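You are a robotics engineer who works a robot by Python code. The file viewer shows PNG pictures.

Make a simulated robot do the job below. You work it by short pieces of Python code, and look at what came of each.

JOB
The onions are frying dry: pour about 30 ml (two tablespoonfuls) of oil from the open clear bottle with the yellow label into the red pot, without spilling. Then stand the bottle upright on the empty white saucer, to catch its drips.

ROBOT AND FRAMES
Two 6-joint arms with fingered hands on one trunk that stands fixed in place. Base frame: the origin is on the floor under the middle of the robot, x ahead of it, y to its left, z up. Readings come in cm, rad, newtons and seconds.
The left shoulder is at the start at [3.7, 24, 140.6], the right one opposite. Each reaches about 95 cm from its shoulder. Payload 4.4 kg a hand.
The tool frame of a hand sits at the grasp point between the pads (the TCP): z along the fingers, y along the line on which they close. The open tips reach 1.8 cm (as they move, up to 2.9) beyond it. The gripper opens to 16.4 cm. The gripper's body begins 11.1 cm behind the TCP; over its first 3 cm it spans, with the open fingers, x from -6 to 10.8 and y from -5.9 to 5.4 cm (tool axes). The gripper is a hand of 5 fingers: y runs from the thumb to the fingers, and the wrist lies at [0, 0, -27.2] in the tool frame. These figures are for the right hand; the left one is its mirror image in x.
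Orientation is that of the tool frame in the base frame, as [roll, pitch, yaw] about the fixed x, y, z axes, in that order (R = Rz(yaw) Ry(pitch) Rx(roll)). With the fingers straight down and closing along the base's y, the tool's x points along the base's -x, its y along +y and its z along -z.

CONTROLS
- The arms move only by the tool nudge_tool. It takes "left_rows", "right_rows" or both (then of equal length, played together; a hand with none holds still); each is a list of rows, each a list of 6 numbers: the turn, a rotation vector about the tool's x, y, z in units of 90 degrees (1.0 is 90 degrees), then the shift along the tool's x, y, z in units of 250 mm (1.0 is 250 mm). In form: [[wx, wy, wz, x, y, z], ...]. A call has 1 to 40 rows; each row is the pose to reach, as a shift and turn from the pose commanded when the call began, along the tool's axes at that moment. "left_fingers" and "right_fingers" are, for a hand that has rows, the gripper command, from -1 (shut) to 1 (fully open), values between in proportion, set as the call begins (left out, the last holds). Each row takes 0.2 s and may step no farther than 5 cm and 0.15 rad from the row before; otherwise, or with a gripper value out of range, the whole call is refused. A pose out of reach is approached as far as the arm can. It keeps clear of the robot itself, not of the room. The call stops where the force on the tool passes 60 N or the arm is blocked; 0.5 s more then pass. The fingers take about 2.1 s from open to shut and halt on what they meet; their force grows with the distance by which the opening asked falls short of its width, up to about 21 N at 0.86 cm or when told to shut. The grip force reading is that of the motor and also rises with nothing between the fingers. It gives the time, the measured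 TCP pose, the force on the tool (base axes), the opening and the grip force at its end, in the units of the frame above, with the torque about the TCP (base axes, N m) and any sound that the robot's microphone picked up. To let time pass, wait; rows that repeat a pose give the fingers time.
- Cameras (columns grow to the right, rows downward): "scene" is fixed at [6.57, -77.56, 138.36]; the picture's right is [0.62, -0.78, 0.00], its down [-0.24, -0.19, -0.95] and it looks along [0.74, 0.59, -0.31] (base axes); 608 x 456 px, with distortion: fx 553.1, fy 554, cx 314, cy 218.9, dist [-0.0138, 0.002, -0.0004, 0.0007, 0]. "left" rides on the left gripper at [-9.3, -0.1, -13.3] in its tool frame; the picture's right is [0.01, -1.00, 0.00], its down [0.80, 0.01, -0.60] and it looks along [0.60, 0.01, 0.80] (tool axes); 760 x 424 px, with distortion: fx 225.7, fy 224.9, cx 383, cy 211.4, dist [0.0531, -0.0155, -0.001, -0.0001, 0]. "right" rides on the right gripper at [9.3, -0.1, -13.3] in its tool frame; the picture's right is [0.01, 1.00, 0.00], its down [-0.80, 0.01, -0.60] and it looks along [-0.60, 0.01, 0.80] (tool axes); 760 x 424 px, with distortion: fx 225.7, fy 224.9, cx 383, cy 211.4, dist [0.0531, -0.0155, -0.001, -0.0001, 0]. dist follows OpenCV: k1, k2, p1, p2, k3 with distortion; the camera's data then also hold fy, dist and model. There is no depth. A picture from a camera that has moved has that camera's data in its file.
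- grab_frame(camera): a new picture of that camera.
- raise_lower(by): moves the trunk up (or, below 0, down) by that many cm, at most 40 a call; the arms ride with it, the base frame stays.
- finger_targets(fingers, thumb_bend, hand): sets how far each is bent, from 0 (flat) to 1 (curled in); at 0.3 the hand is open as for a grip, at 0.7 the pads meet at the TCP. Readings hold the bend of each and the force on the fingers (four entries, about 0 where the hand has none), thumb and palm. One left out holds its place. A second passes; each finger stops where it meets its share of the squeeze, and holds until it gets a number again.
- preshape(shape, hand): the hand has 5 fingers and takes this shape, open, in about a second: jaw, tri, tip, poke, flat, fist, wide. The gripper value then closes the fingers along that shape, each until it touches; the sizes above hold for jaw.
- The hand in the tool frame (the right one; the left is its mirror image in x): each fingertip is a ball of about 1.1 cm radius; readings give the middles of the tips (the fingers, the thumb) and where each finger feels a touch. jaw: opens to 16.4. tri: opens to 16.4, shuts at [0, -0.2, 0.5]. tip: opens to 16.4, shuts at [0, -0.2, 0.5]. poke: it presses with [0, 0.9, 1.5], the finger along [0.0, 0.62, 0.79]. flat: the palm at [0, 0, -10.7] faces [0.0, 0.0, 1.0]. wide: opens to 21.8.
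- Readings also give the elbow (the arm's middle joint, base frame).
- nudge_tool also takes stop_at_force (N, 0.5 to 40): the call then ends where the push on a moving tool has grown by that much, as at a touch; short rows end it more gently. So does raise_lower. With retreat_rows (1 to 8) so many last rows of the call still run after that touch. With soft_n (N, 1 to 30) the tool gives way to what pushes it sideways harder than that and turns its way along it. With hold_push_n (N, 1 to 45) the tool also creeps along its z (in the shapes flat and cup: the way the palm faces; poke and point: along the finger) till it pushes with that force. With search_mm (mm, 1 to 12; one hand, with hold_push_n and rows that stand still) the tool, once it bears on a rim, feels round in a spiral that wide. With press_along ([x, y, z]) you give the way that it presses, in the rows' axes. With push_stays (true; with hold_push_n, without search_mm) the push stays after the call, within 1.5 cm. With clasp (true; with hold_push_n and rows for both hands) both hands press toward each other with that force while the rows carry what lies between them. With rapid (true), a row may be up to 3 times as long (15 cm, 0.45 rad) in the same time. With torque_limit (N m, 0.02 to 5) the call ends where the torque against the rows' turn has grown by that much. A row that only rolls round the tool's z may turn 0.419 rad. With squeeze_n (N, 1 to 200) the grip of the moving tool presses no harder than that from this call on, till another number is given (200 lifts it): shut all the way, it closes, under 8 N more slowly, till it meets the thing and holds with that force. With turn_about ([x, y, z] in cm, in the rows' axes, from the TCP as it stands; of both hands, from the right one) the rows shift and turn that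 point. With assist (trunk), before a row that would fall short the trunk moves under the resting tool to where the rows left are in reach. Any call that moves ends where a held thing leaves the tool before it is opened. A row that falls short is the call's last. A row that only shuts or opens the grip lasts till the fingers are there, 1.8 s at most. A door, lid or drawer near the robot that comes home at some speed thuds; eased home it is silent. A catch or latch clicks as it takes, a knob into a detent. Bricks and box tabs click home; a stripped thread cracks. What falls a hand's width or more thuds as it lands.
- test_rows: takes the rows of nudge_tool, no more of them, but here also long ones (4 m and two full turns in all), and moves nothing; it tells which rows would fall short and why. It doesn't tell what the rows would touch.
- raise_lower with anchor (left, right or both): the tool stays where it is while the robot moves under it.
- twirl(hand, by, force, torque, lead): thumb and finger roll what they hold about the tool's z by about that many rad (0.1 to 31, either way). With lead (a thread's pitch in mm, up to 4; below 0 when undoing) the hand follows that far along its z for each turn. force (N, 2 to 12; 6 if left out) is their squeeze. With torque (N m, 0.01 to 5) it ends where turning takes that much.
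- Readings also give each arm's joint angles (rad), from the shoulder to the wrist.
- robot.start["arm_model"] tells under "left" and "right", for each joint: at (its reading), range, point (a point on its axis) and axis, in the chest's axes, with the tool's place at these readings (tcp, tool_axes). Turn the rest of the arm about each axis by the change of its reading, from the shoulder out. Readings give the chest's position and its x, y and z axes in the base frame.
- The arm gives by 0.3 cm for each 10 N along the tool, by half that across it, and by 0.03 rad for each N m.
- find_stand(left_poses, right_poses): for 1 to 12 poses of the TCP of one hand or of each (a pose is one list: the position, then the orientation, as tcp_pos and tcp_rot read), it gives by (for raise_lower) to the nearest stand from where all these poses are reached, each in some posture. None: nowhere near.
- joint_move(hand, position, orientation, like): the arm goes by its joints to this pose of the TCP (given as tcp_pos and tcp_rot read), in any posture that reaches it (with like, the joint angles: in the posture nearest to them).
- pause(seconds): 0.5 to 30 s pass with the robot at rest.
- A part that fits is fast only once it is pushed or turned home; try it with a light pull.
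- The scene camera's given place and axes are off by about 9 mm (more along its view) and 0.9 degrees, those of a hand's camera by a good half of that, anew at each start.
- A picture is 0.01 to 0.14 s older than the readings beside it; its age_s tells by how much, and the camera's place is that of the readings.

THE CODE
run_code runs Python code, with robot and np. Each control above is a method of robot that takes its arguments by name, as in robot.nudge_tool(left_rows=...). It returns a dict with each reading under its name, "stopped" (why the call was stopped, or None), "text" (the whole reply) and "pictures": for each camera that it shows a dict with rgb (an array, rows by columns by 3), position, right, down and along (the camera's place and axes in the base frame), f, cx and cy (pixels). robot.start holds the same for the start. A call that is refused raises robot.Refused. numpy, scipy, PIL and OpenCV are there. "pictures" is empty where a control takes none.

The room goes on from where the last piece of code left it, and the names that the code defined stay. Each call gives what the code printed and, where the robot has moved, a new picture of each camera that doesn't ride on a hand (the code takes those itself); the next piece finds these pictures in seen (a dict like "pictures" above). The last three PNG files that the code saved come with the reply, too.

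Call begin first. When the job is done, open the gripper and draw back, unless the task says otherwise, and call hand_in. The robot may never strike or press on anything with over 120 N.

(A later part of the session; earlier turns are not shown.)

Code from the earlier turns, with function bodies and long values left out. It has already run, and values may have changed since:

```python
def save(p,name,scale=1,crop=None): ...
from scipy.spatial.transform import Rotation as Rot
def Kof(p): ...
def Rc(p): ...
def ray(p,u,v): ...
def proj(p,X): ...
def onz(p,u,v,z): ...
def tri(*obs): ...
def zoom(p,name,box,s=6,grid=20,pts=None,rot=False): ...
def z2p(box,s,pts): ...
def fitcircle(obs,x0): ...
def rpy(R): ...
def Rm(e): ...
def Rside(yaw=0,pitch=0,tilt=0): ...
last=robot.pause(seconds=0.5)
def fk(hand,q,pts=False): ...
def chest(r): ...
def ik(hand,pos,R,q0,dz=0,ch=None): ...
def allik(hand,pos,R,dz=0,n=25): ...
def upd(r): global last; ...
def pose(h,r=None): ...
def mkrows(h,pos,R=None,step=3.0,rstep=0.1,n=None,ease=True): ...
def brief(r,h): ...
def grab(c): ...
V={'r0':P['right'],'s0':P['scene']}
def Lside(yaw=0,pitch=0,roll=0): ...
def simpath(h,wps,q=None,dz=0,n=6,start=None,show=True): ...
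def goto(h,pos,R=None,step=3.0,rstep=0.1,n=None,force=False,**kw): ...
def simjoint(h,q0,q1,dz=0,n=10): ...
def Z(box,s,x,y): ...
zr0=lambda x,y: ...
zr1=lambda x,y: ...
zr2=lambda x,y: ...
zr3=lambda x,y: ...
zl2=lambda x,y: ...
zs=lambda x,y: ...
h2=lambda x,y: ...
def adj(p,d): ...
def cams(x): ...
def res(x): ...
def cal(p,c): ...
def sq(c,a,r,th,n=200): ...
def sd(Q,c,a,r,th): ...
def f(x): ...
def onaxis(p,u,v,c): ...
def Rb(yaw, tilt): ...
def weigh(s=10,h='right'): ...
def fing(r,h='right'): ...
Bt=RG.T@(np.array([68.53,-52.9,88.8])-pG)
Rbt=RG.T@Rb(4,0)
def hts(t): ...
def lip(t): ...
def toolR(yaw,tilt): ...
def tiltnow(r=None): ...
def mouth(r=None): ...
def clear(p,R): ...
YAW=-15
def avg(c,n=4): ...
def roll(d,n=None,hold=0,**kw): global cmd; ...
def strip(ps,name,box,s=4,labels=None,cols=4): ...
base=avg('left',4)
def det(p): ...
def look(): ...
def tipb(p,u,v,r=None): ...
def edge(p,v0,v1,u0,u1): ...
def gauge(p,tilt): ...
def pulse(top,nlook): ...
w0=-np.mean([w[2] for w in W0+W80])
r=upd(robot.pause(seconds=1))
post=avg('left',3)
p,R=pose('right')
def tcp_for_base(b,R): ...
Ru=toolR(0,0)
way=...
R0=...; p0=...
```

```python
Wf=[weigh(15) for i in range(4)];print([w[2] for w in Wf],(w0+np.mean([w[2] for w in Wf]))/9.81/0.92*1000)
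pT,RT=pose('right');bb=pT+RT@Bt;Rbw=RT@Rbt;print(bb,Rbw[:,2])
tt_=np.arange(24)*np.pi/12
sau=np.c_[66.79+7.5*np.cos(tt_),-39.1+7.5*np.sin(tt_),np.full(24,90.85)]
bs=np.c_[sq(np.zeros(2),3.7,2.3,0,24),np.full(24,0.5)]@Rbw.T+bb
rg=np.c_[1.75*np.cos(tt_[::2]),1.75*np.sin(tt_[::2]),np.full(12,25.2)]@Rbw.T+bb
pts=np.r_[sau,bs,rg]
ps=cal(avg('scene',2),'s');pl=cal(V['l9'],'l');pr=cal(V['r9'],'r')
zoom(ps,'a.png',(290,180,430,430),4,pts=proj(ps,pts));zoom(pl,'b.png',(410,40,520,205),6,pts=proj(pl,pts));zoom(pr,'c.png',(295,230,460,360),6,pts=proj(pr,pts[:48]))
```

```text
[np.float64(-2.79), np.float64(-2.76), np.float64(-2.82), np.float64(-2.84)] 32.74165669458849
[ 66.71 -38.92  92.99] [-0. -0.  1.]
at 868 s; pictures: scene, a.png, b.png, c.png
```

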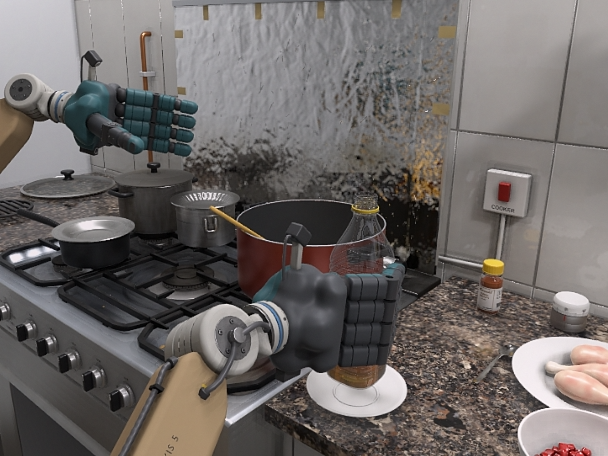

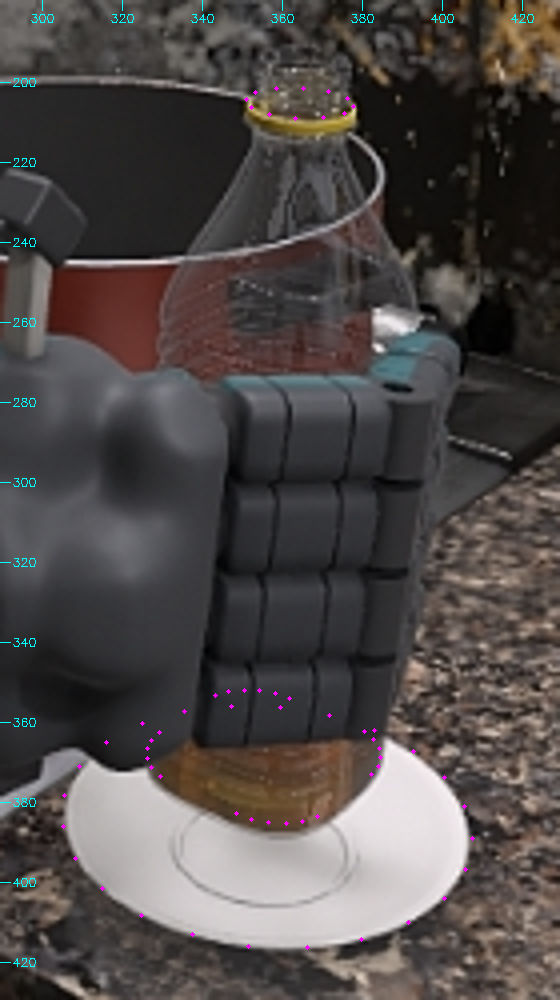

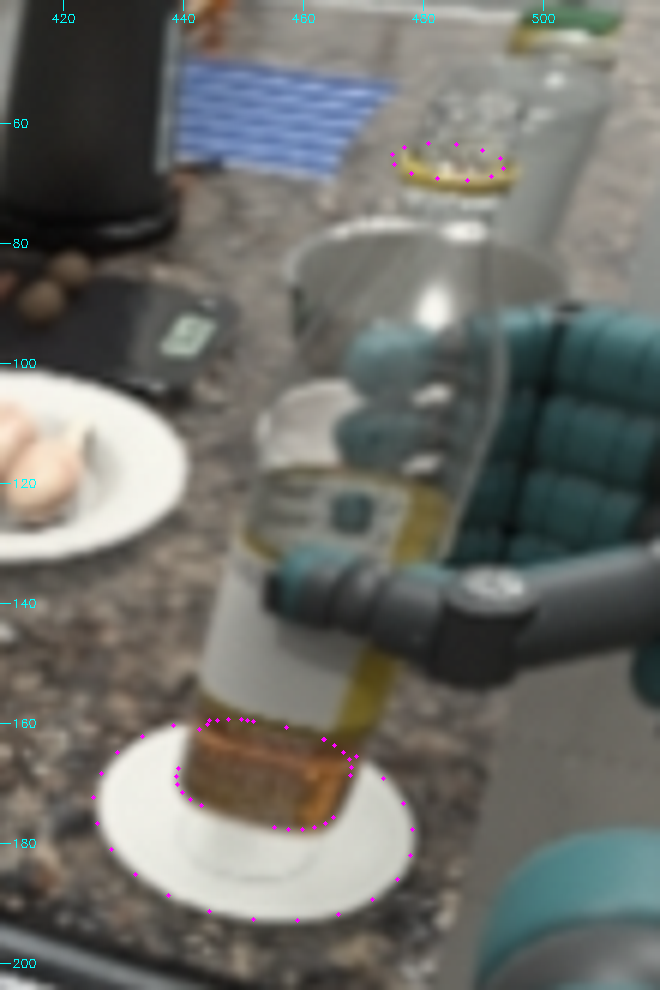

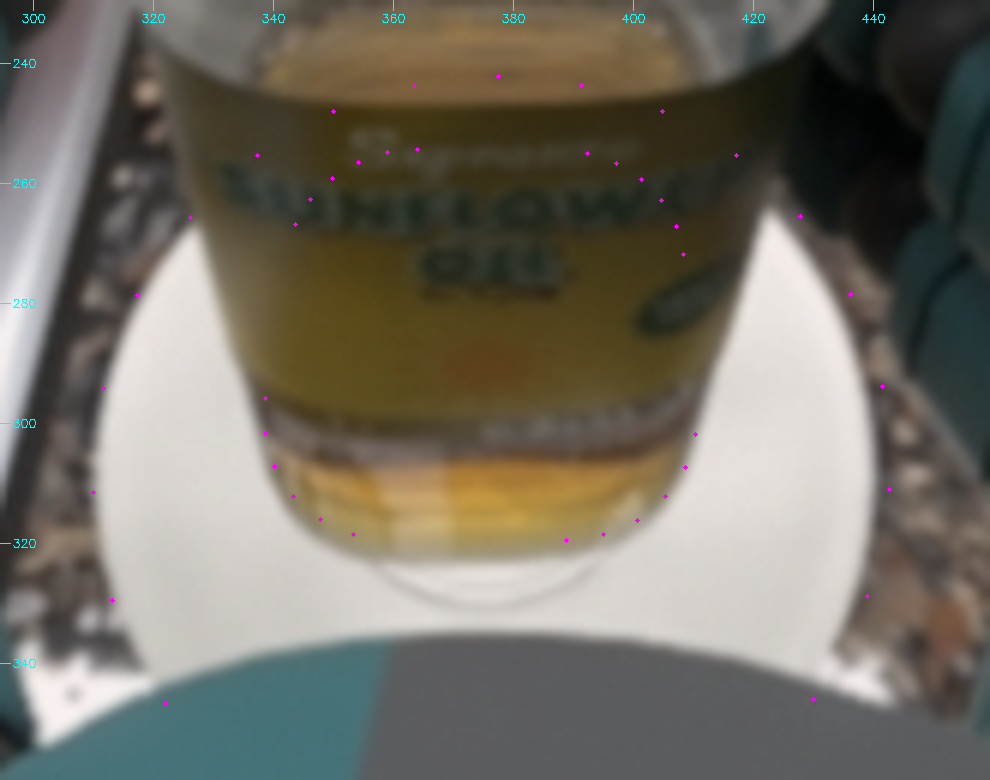

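```python
goto('right',tcp_for_base([66.85,-39.05,90.4],Ru),Ru,step=0.6,stop_at_force=3)
def basepos(): 
    pT,RT=pose('right');return pT+RT@Bt
print(basepos(),weigh(1.5))
for i in range(14):
    p,R=pose('right');d=R.T@np.array([0,0,-0.12])/25
    r=upd(robot.nudge_tool(right_rows=[list(np.r_[0,0,0,d])]))
    f=weigh(1.2);print(basepos(),f,last['right_torque'],r['stopped'])
    if f[2]>-0.6: break
ps=cal(avg('scene',2),'s');zoom(ps,'a.png',(290,180,430,430),4);zoom(grab('left'),'b.png',(410,40,520,205),6)
```

```text
right t 872.6 stop None pos [66.72, -39.57, 102.93] rot [3.136, -1.433, 0.007] q [0.126, 0.737, 0.0, 2.005, 0.208, -0.637, 2.128] F [0.1, -0.3, -3.4] w 7.22
[ 66.74 -39.27  90.31] [ 0.03  0.13 -2.89]
[ 66.85 -39.26  90.37] [ 0.08  0.08 -2.94] [0.01, -0.05, 0.01] None
[ 66.78 -39.07  90.19] [ 0.14  0.22 -2.8 ] [-0.02, 0.02, 0.04] None
[ 66.83 -39.24  90.02] [ 0.16 -0.23 -2.62] [-0.02, -0.01, -0.01] None
[ 66.86 -39.2   89.94] [ 0.27 -0.23 -2.78] [0.02, 0.03, 0.01] None
[ 66.84 -39.15  89.82] [ 0.2  -0.14 -2.68] [-0.03, 0.03, 0.04] None
[ 66.81 -39.21  89.71] [ 0.   -0.08 -2.77] [-0.03, 0.0, -0.01] None
[ 66.78 -39.26  89.65] [ 0.47  0.08 -0.24] [-0.01, -0.05, 0.0] None
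at 893 s; pictures: scene, a.png, b.png
```

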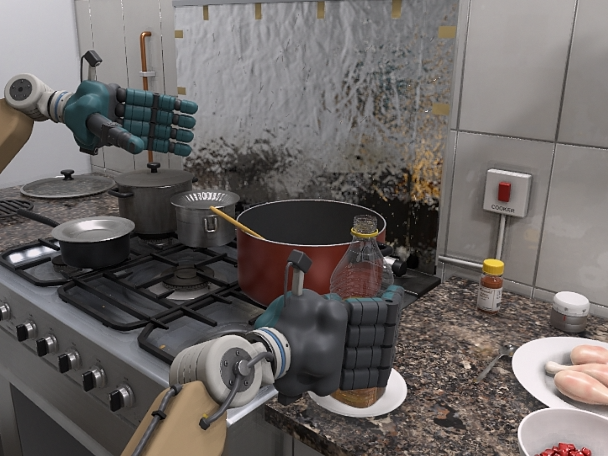

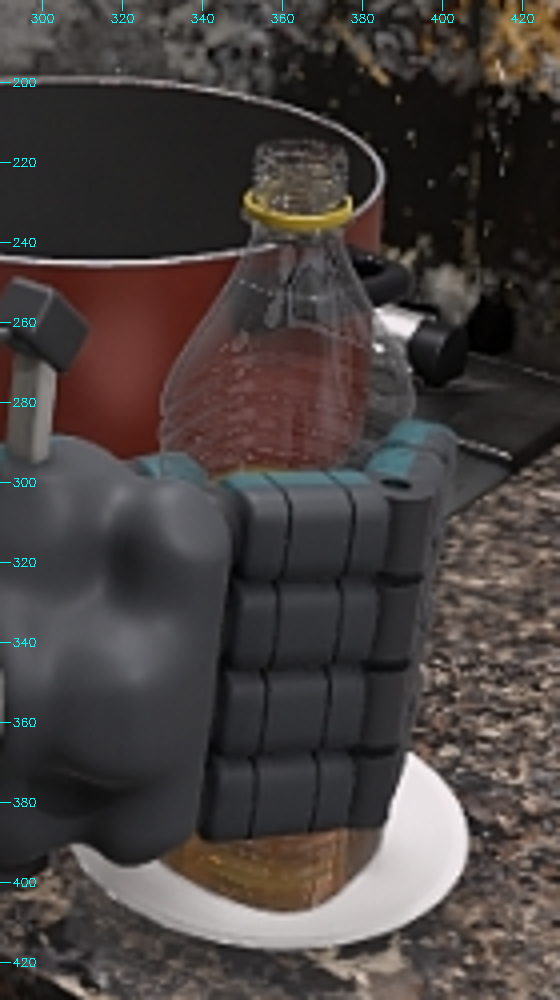

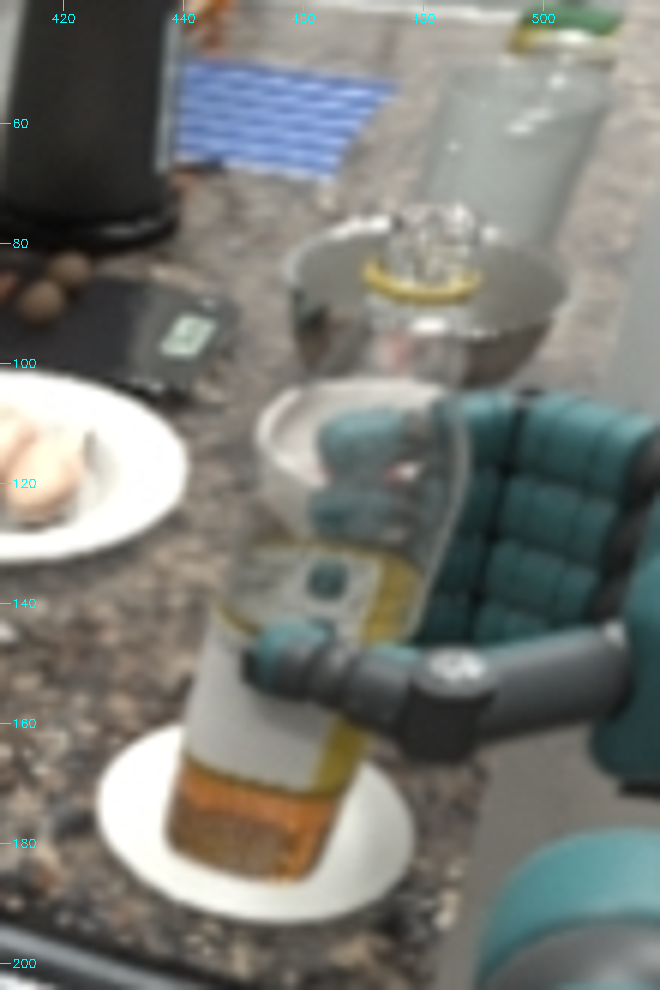

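```python
r=upd(robot.nudge_tool(right_rows=[[0]*6]*5,right_fingers=-1,squeeze_n=3));fing(r)
r=upd(robot.nudge_tool(right_rows=[[0]*6]*5,right_fingers=0.05));fing(r)
r=upd(robot.nudge_tool(right_rows=[[0]*6]*5,right_fingers=0.7));fing(r);brief(r,'right')
zoom(grab('right'),'a.png',(200,0,560,360),3);zoom(grab('left'),'b.png',(410,40,520,205),6)
```

```text
{'right_mean force': [0.55, 0.33, 0.14], 'right_torque': [-0.04, 0.02, 0.0], 'right_width': 7.32, 'right_finger_force': 3.5, 'right_bend': [0.54, 0.5], 'right_finger forces': [1.0, 1.1, 2.1, 1.0, 5.2, 0.0], 'right_fingertips': [[4.28, 4.55, 0.67], [1.44, 4.59, 0.67], [-1.4, 4.53, 0.71], [-4.31, 4.43, 0.7], [0.02, -5.51, 0.31]], 'right_touch': [[4.29, 3.48, 0.59], [1.44, 3.51, 0.42], [-1.44, 3.5, 0.53], [-4.36, 3.55, 0.74], [-0.06, -4.32, 0.27]]}
{'right_mean force': [0.04, 0.23, 0.03], 'right_torque': [0.0, 0.02, 0.03], 'right_width': 8.69, 'right_finger_force': 0.0, 'right_bend': [0.49, 0.49], 'right_finger forces': [0.1, 0.1, 0.0, 0.0, 0.2, 0.0], 'right_fingertips': [[4.31, 5.37, 0.66], [1.33, 5.39, 0.71], [-1.34, 5.46, 0.64], [-4.29, 5.37, 0.74], [0.06, -5.89, 0.32]]}
{'right_mean force': [0.13, 0.11, 0.07], 'right_torque': [0.02, -0.01, 0.0], 'right_width': 13.96, 'right_finger_force': 0.0, 'right_bend': [0.36, 0.36], 'right_finger forces': [0.0, 0.0, 0.1, 0.1, 0.0, 0.0], 'right_fingertips': [[4.35, 8.08, 0.57], [1.39, 8.04, 0.61], [-1.39, 8.22, 0.57], [-4.33, 8.14, 0.59], [-0.01, -8.44, 0.21]]}
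right t 901.5 stop None pos [66.77, -39.56, 102.23] rot [3.138, -1.434, 0.004] q [0.12, 0.723, 0.0, 1.991, 0.204, -0.618, 2.115] F [0.4, -0.6, 0.2] w 13.96
at 903 s; pictures: scene, a.png, b.png
```

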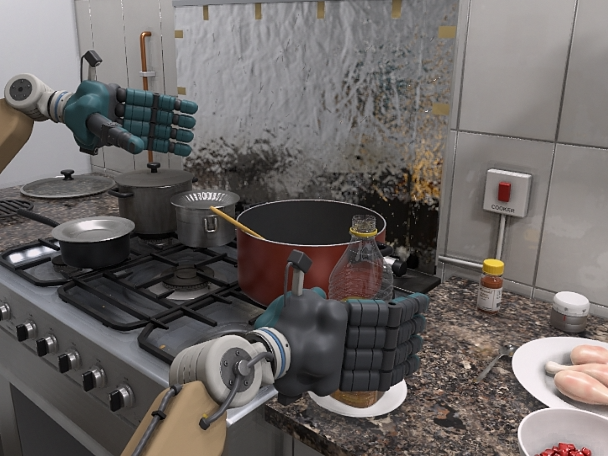

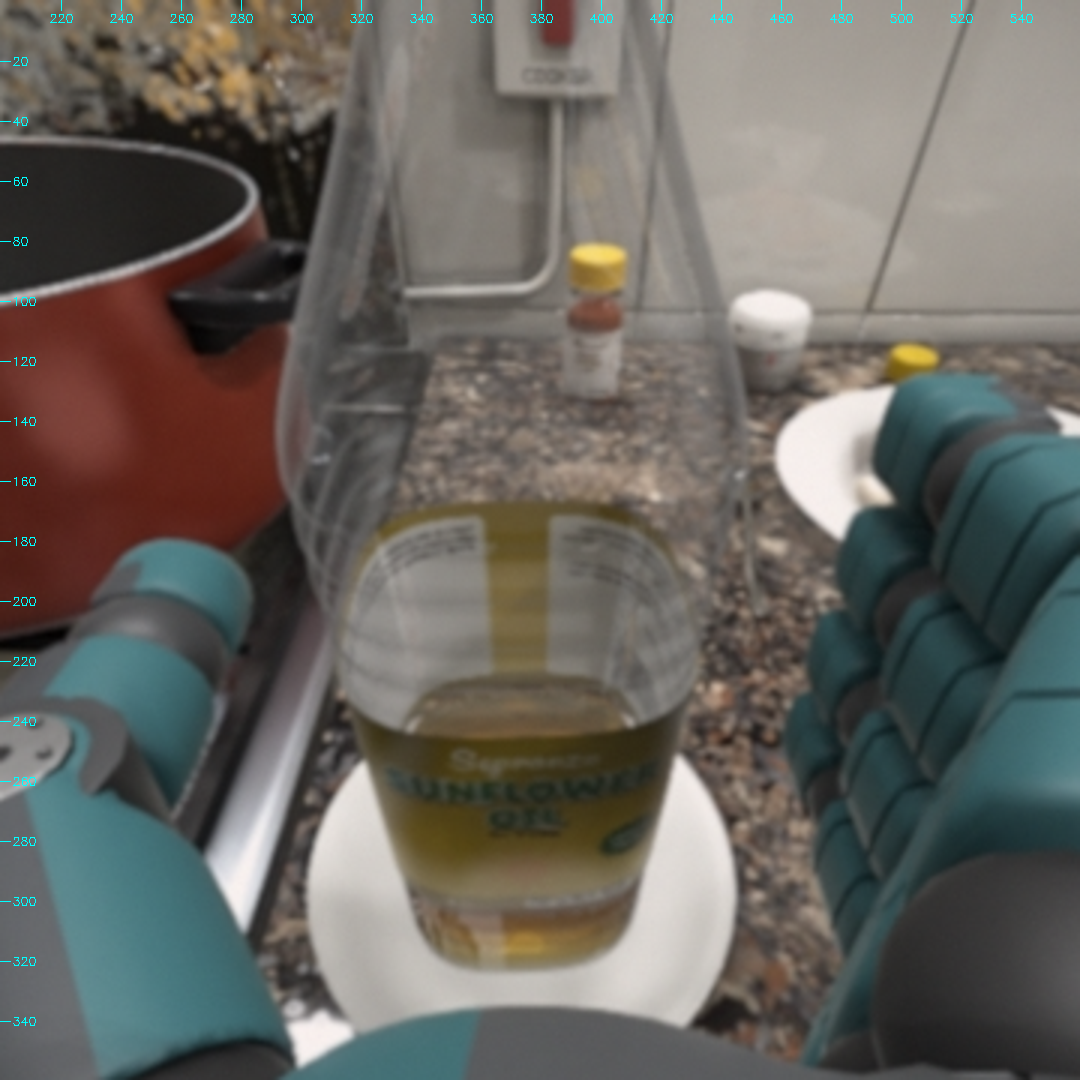

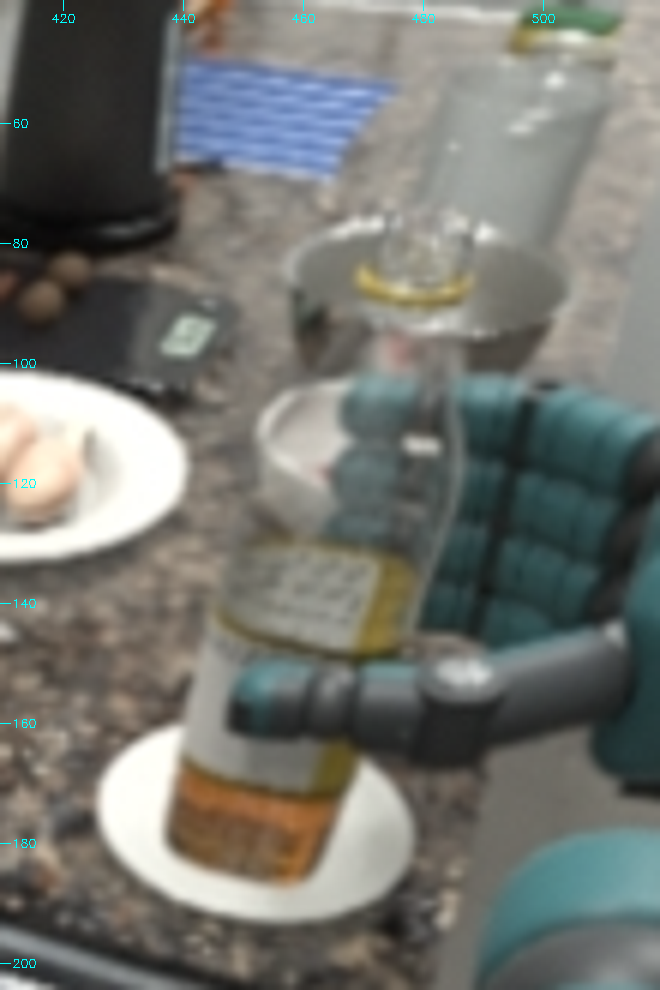

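```python
r=upd(robot.nudge_tool(right_rows=[[0]*6]*3,right_fingers=1))
p,R=pose('right')
simpath('right',[([65,-39.5,118],R),([65,-40,132],R),([60,-52,136],Rside(0,30))],n=2)
goto('right',[65,-39.5,118],R,step=2,stop_at_force=4)
goto('right',[65,-40,132],R,step=2)
goto('right',[61,-52,136],Rside(0,32),step=2)
goto('left',[66,16,130],Lside(-45,22),step=2)
upd(robot.pause(seconds=3))
V['rE']=avg('right',2);V['lE']=avg('left',2);V['sE']=avg('scene',2)
save(V['rE'],'a.png',2);save(V['lE'],'b.png',2)
strip([V['s0'],V['sE']],'c.png',(200,170,608,456),1.8)
```

```text
[ 65.88 -39.53 110.12] [ 0.2   0.9   0.    2.08  0.29 -0.76  2.24] 0.0 [ 11.28 -51.59 100.96]
[ 65.  -39.5 118. ] [ 0.29  1.13  0.    2.14  0.41 -0.87  2.39] 0.0 [ 12.75 -55.49 108.31]
-
[ 65.   -39.75 125.  ] [ 0.42  1.28  0.    2.13  0.57 -0.93  2.42] 0.0 [ 14.17 -57.09 114.4 ]
[ 65. -40. 132.] [ 0.59  1.35  0.    2.07  0.74 -1.    2.36] 0.0 [ 15.96 -57.22 118.64]
-
[ 62.5 -46.  134. ] [ 0.55  1.69  0.    1.9   1.24 -0.91  2.2 ] 0.0 [  9.94 -58.42 128.62]
[ 60. -52. 136.] [ 0.74  1.66  0.    1.65  1.48 -1.22  1.87] 0.0 [ 11.51 -58.03 129.17]
-
right t 915.5 stop None pos [65.17, -39.4, 118.0] rot [3.14, -1.434, 0.004] q [0.283, 1.152, 0.0, 2.173, 0.401, -0.88, 2.424] F [-0.1, 0.8, 0.7] w 16.42
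right t 919.4 stop None pos [64.82, -39.85, 131.86] rot [3.103, -1.434, 0.039] q [0.559, 1.415, 0.0, 2.107, 0.742, -0.979, 2.424] F [-0.3, -0.7, -0.2] w 16.42
right t 922.7 stop None pos [61.01, -52.1, 136.18] rot [3.137, -1.008, 0.005] q [0.857, 1.564, 0.0, 1.616, 1.407, -1.375, 1.843] F [-0.6, -0.3, 0.3] w 16.42
left t 925.7 stop None pos [66.0, 16.02, 129.94] rot [-3.129, 1.193, 2.362] q [0.99, 0.812, 0.0, 1.787, 1.325, -1.365, 1.546] F [-0.6, -0.4, 1.1] w 16.39
at 932 s; pictures: scene, a.png, b.png, c.png
```

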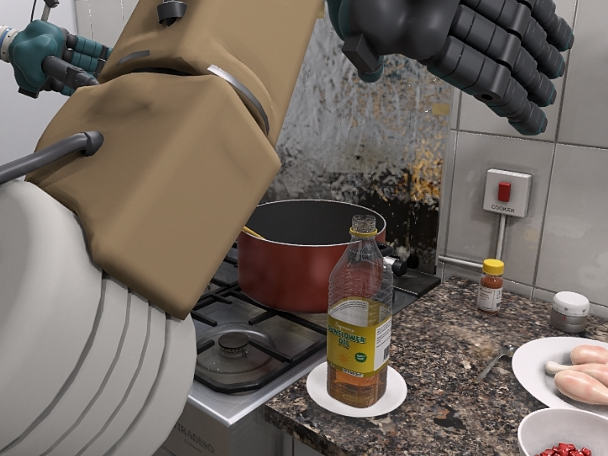

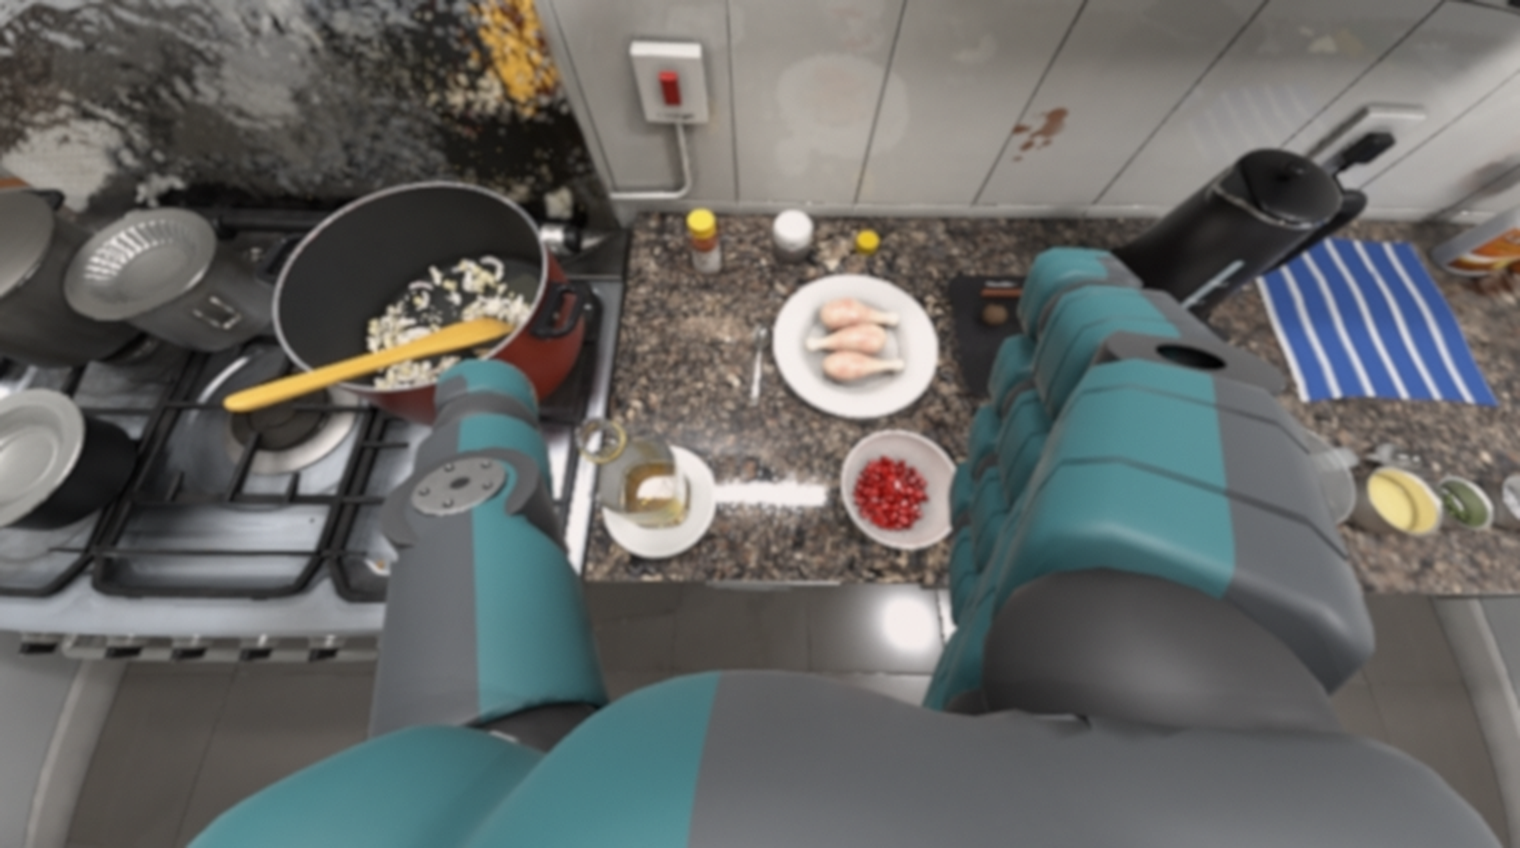

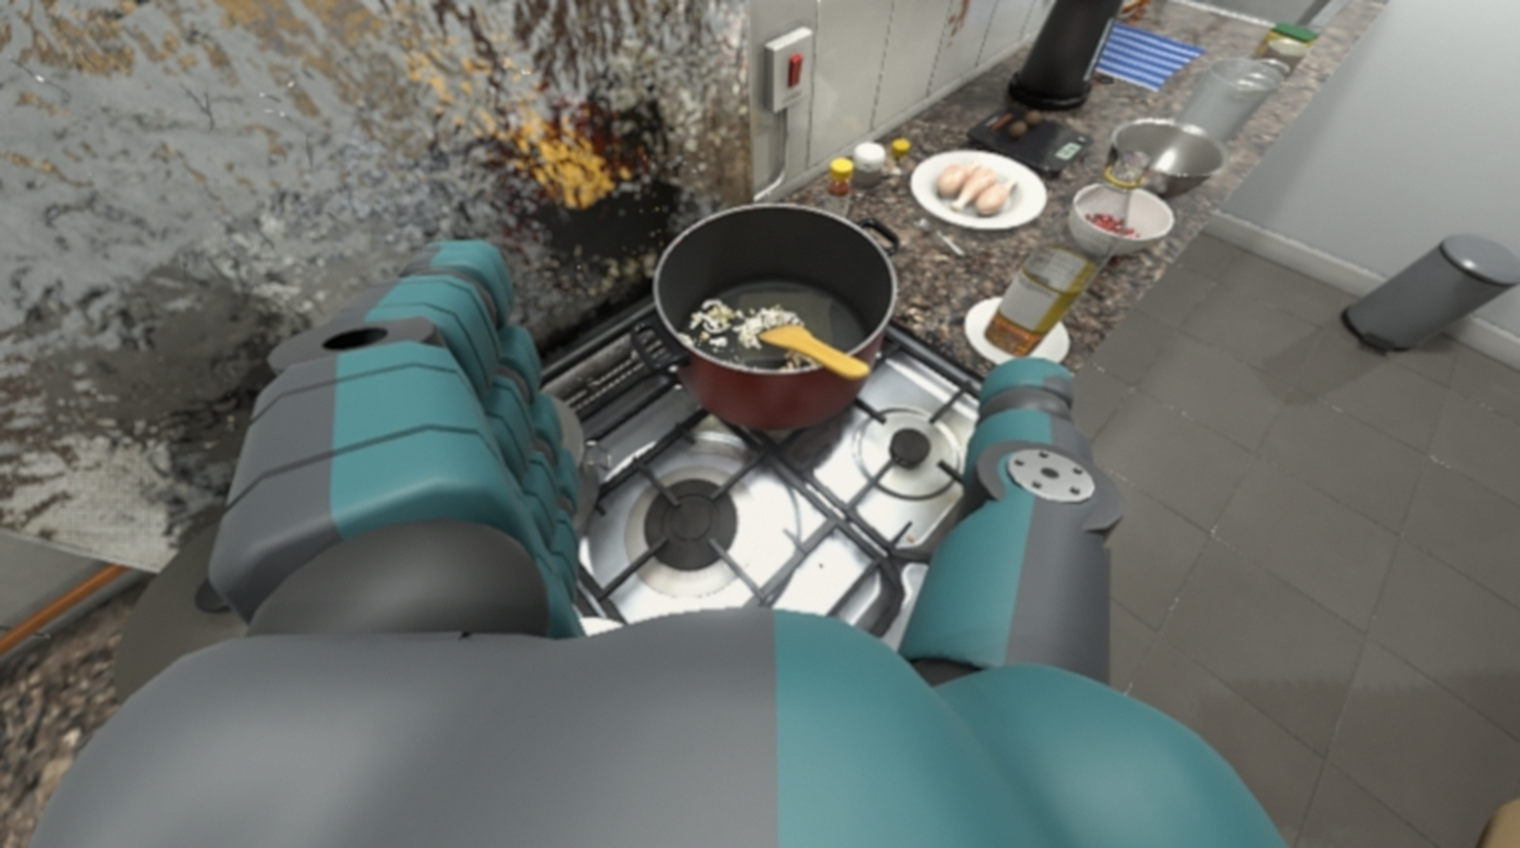

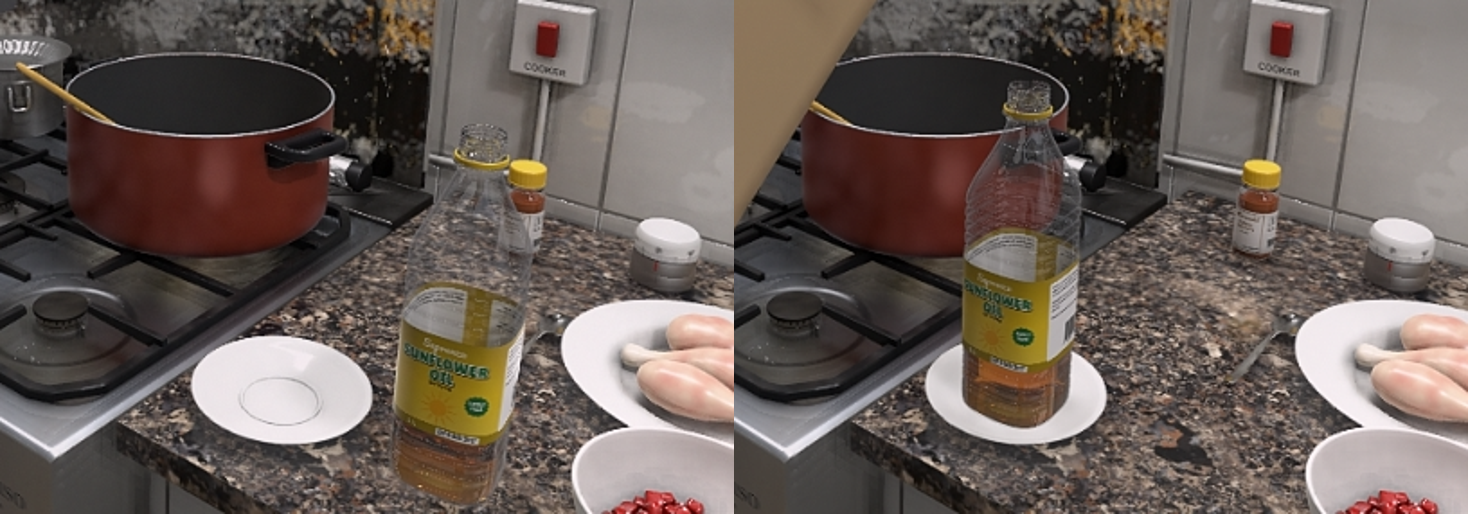

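Request:
hand_in()

```text
Handed in.
```

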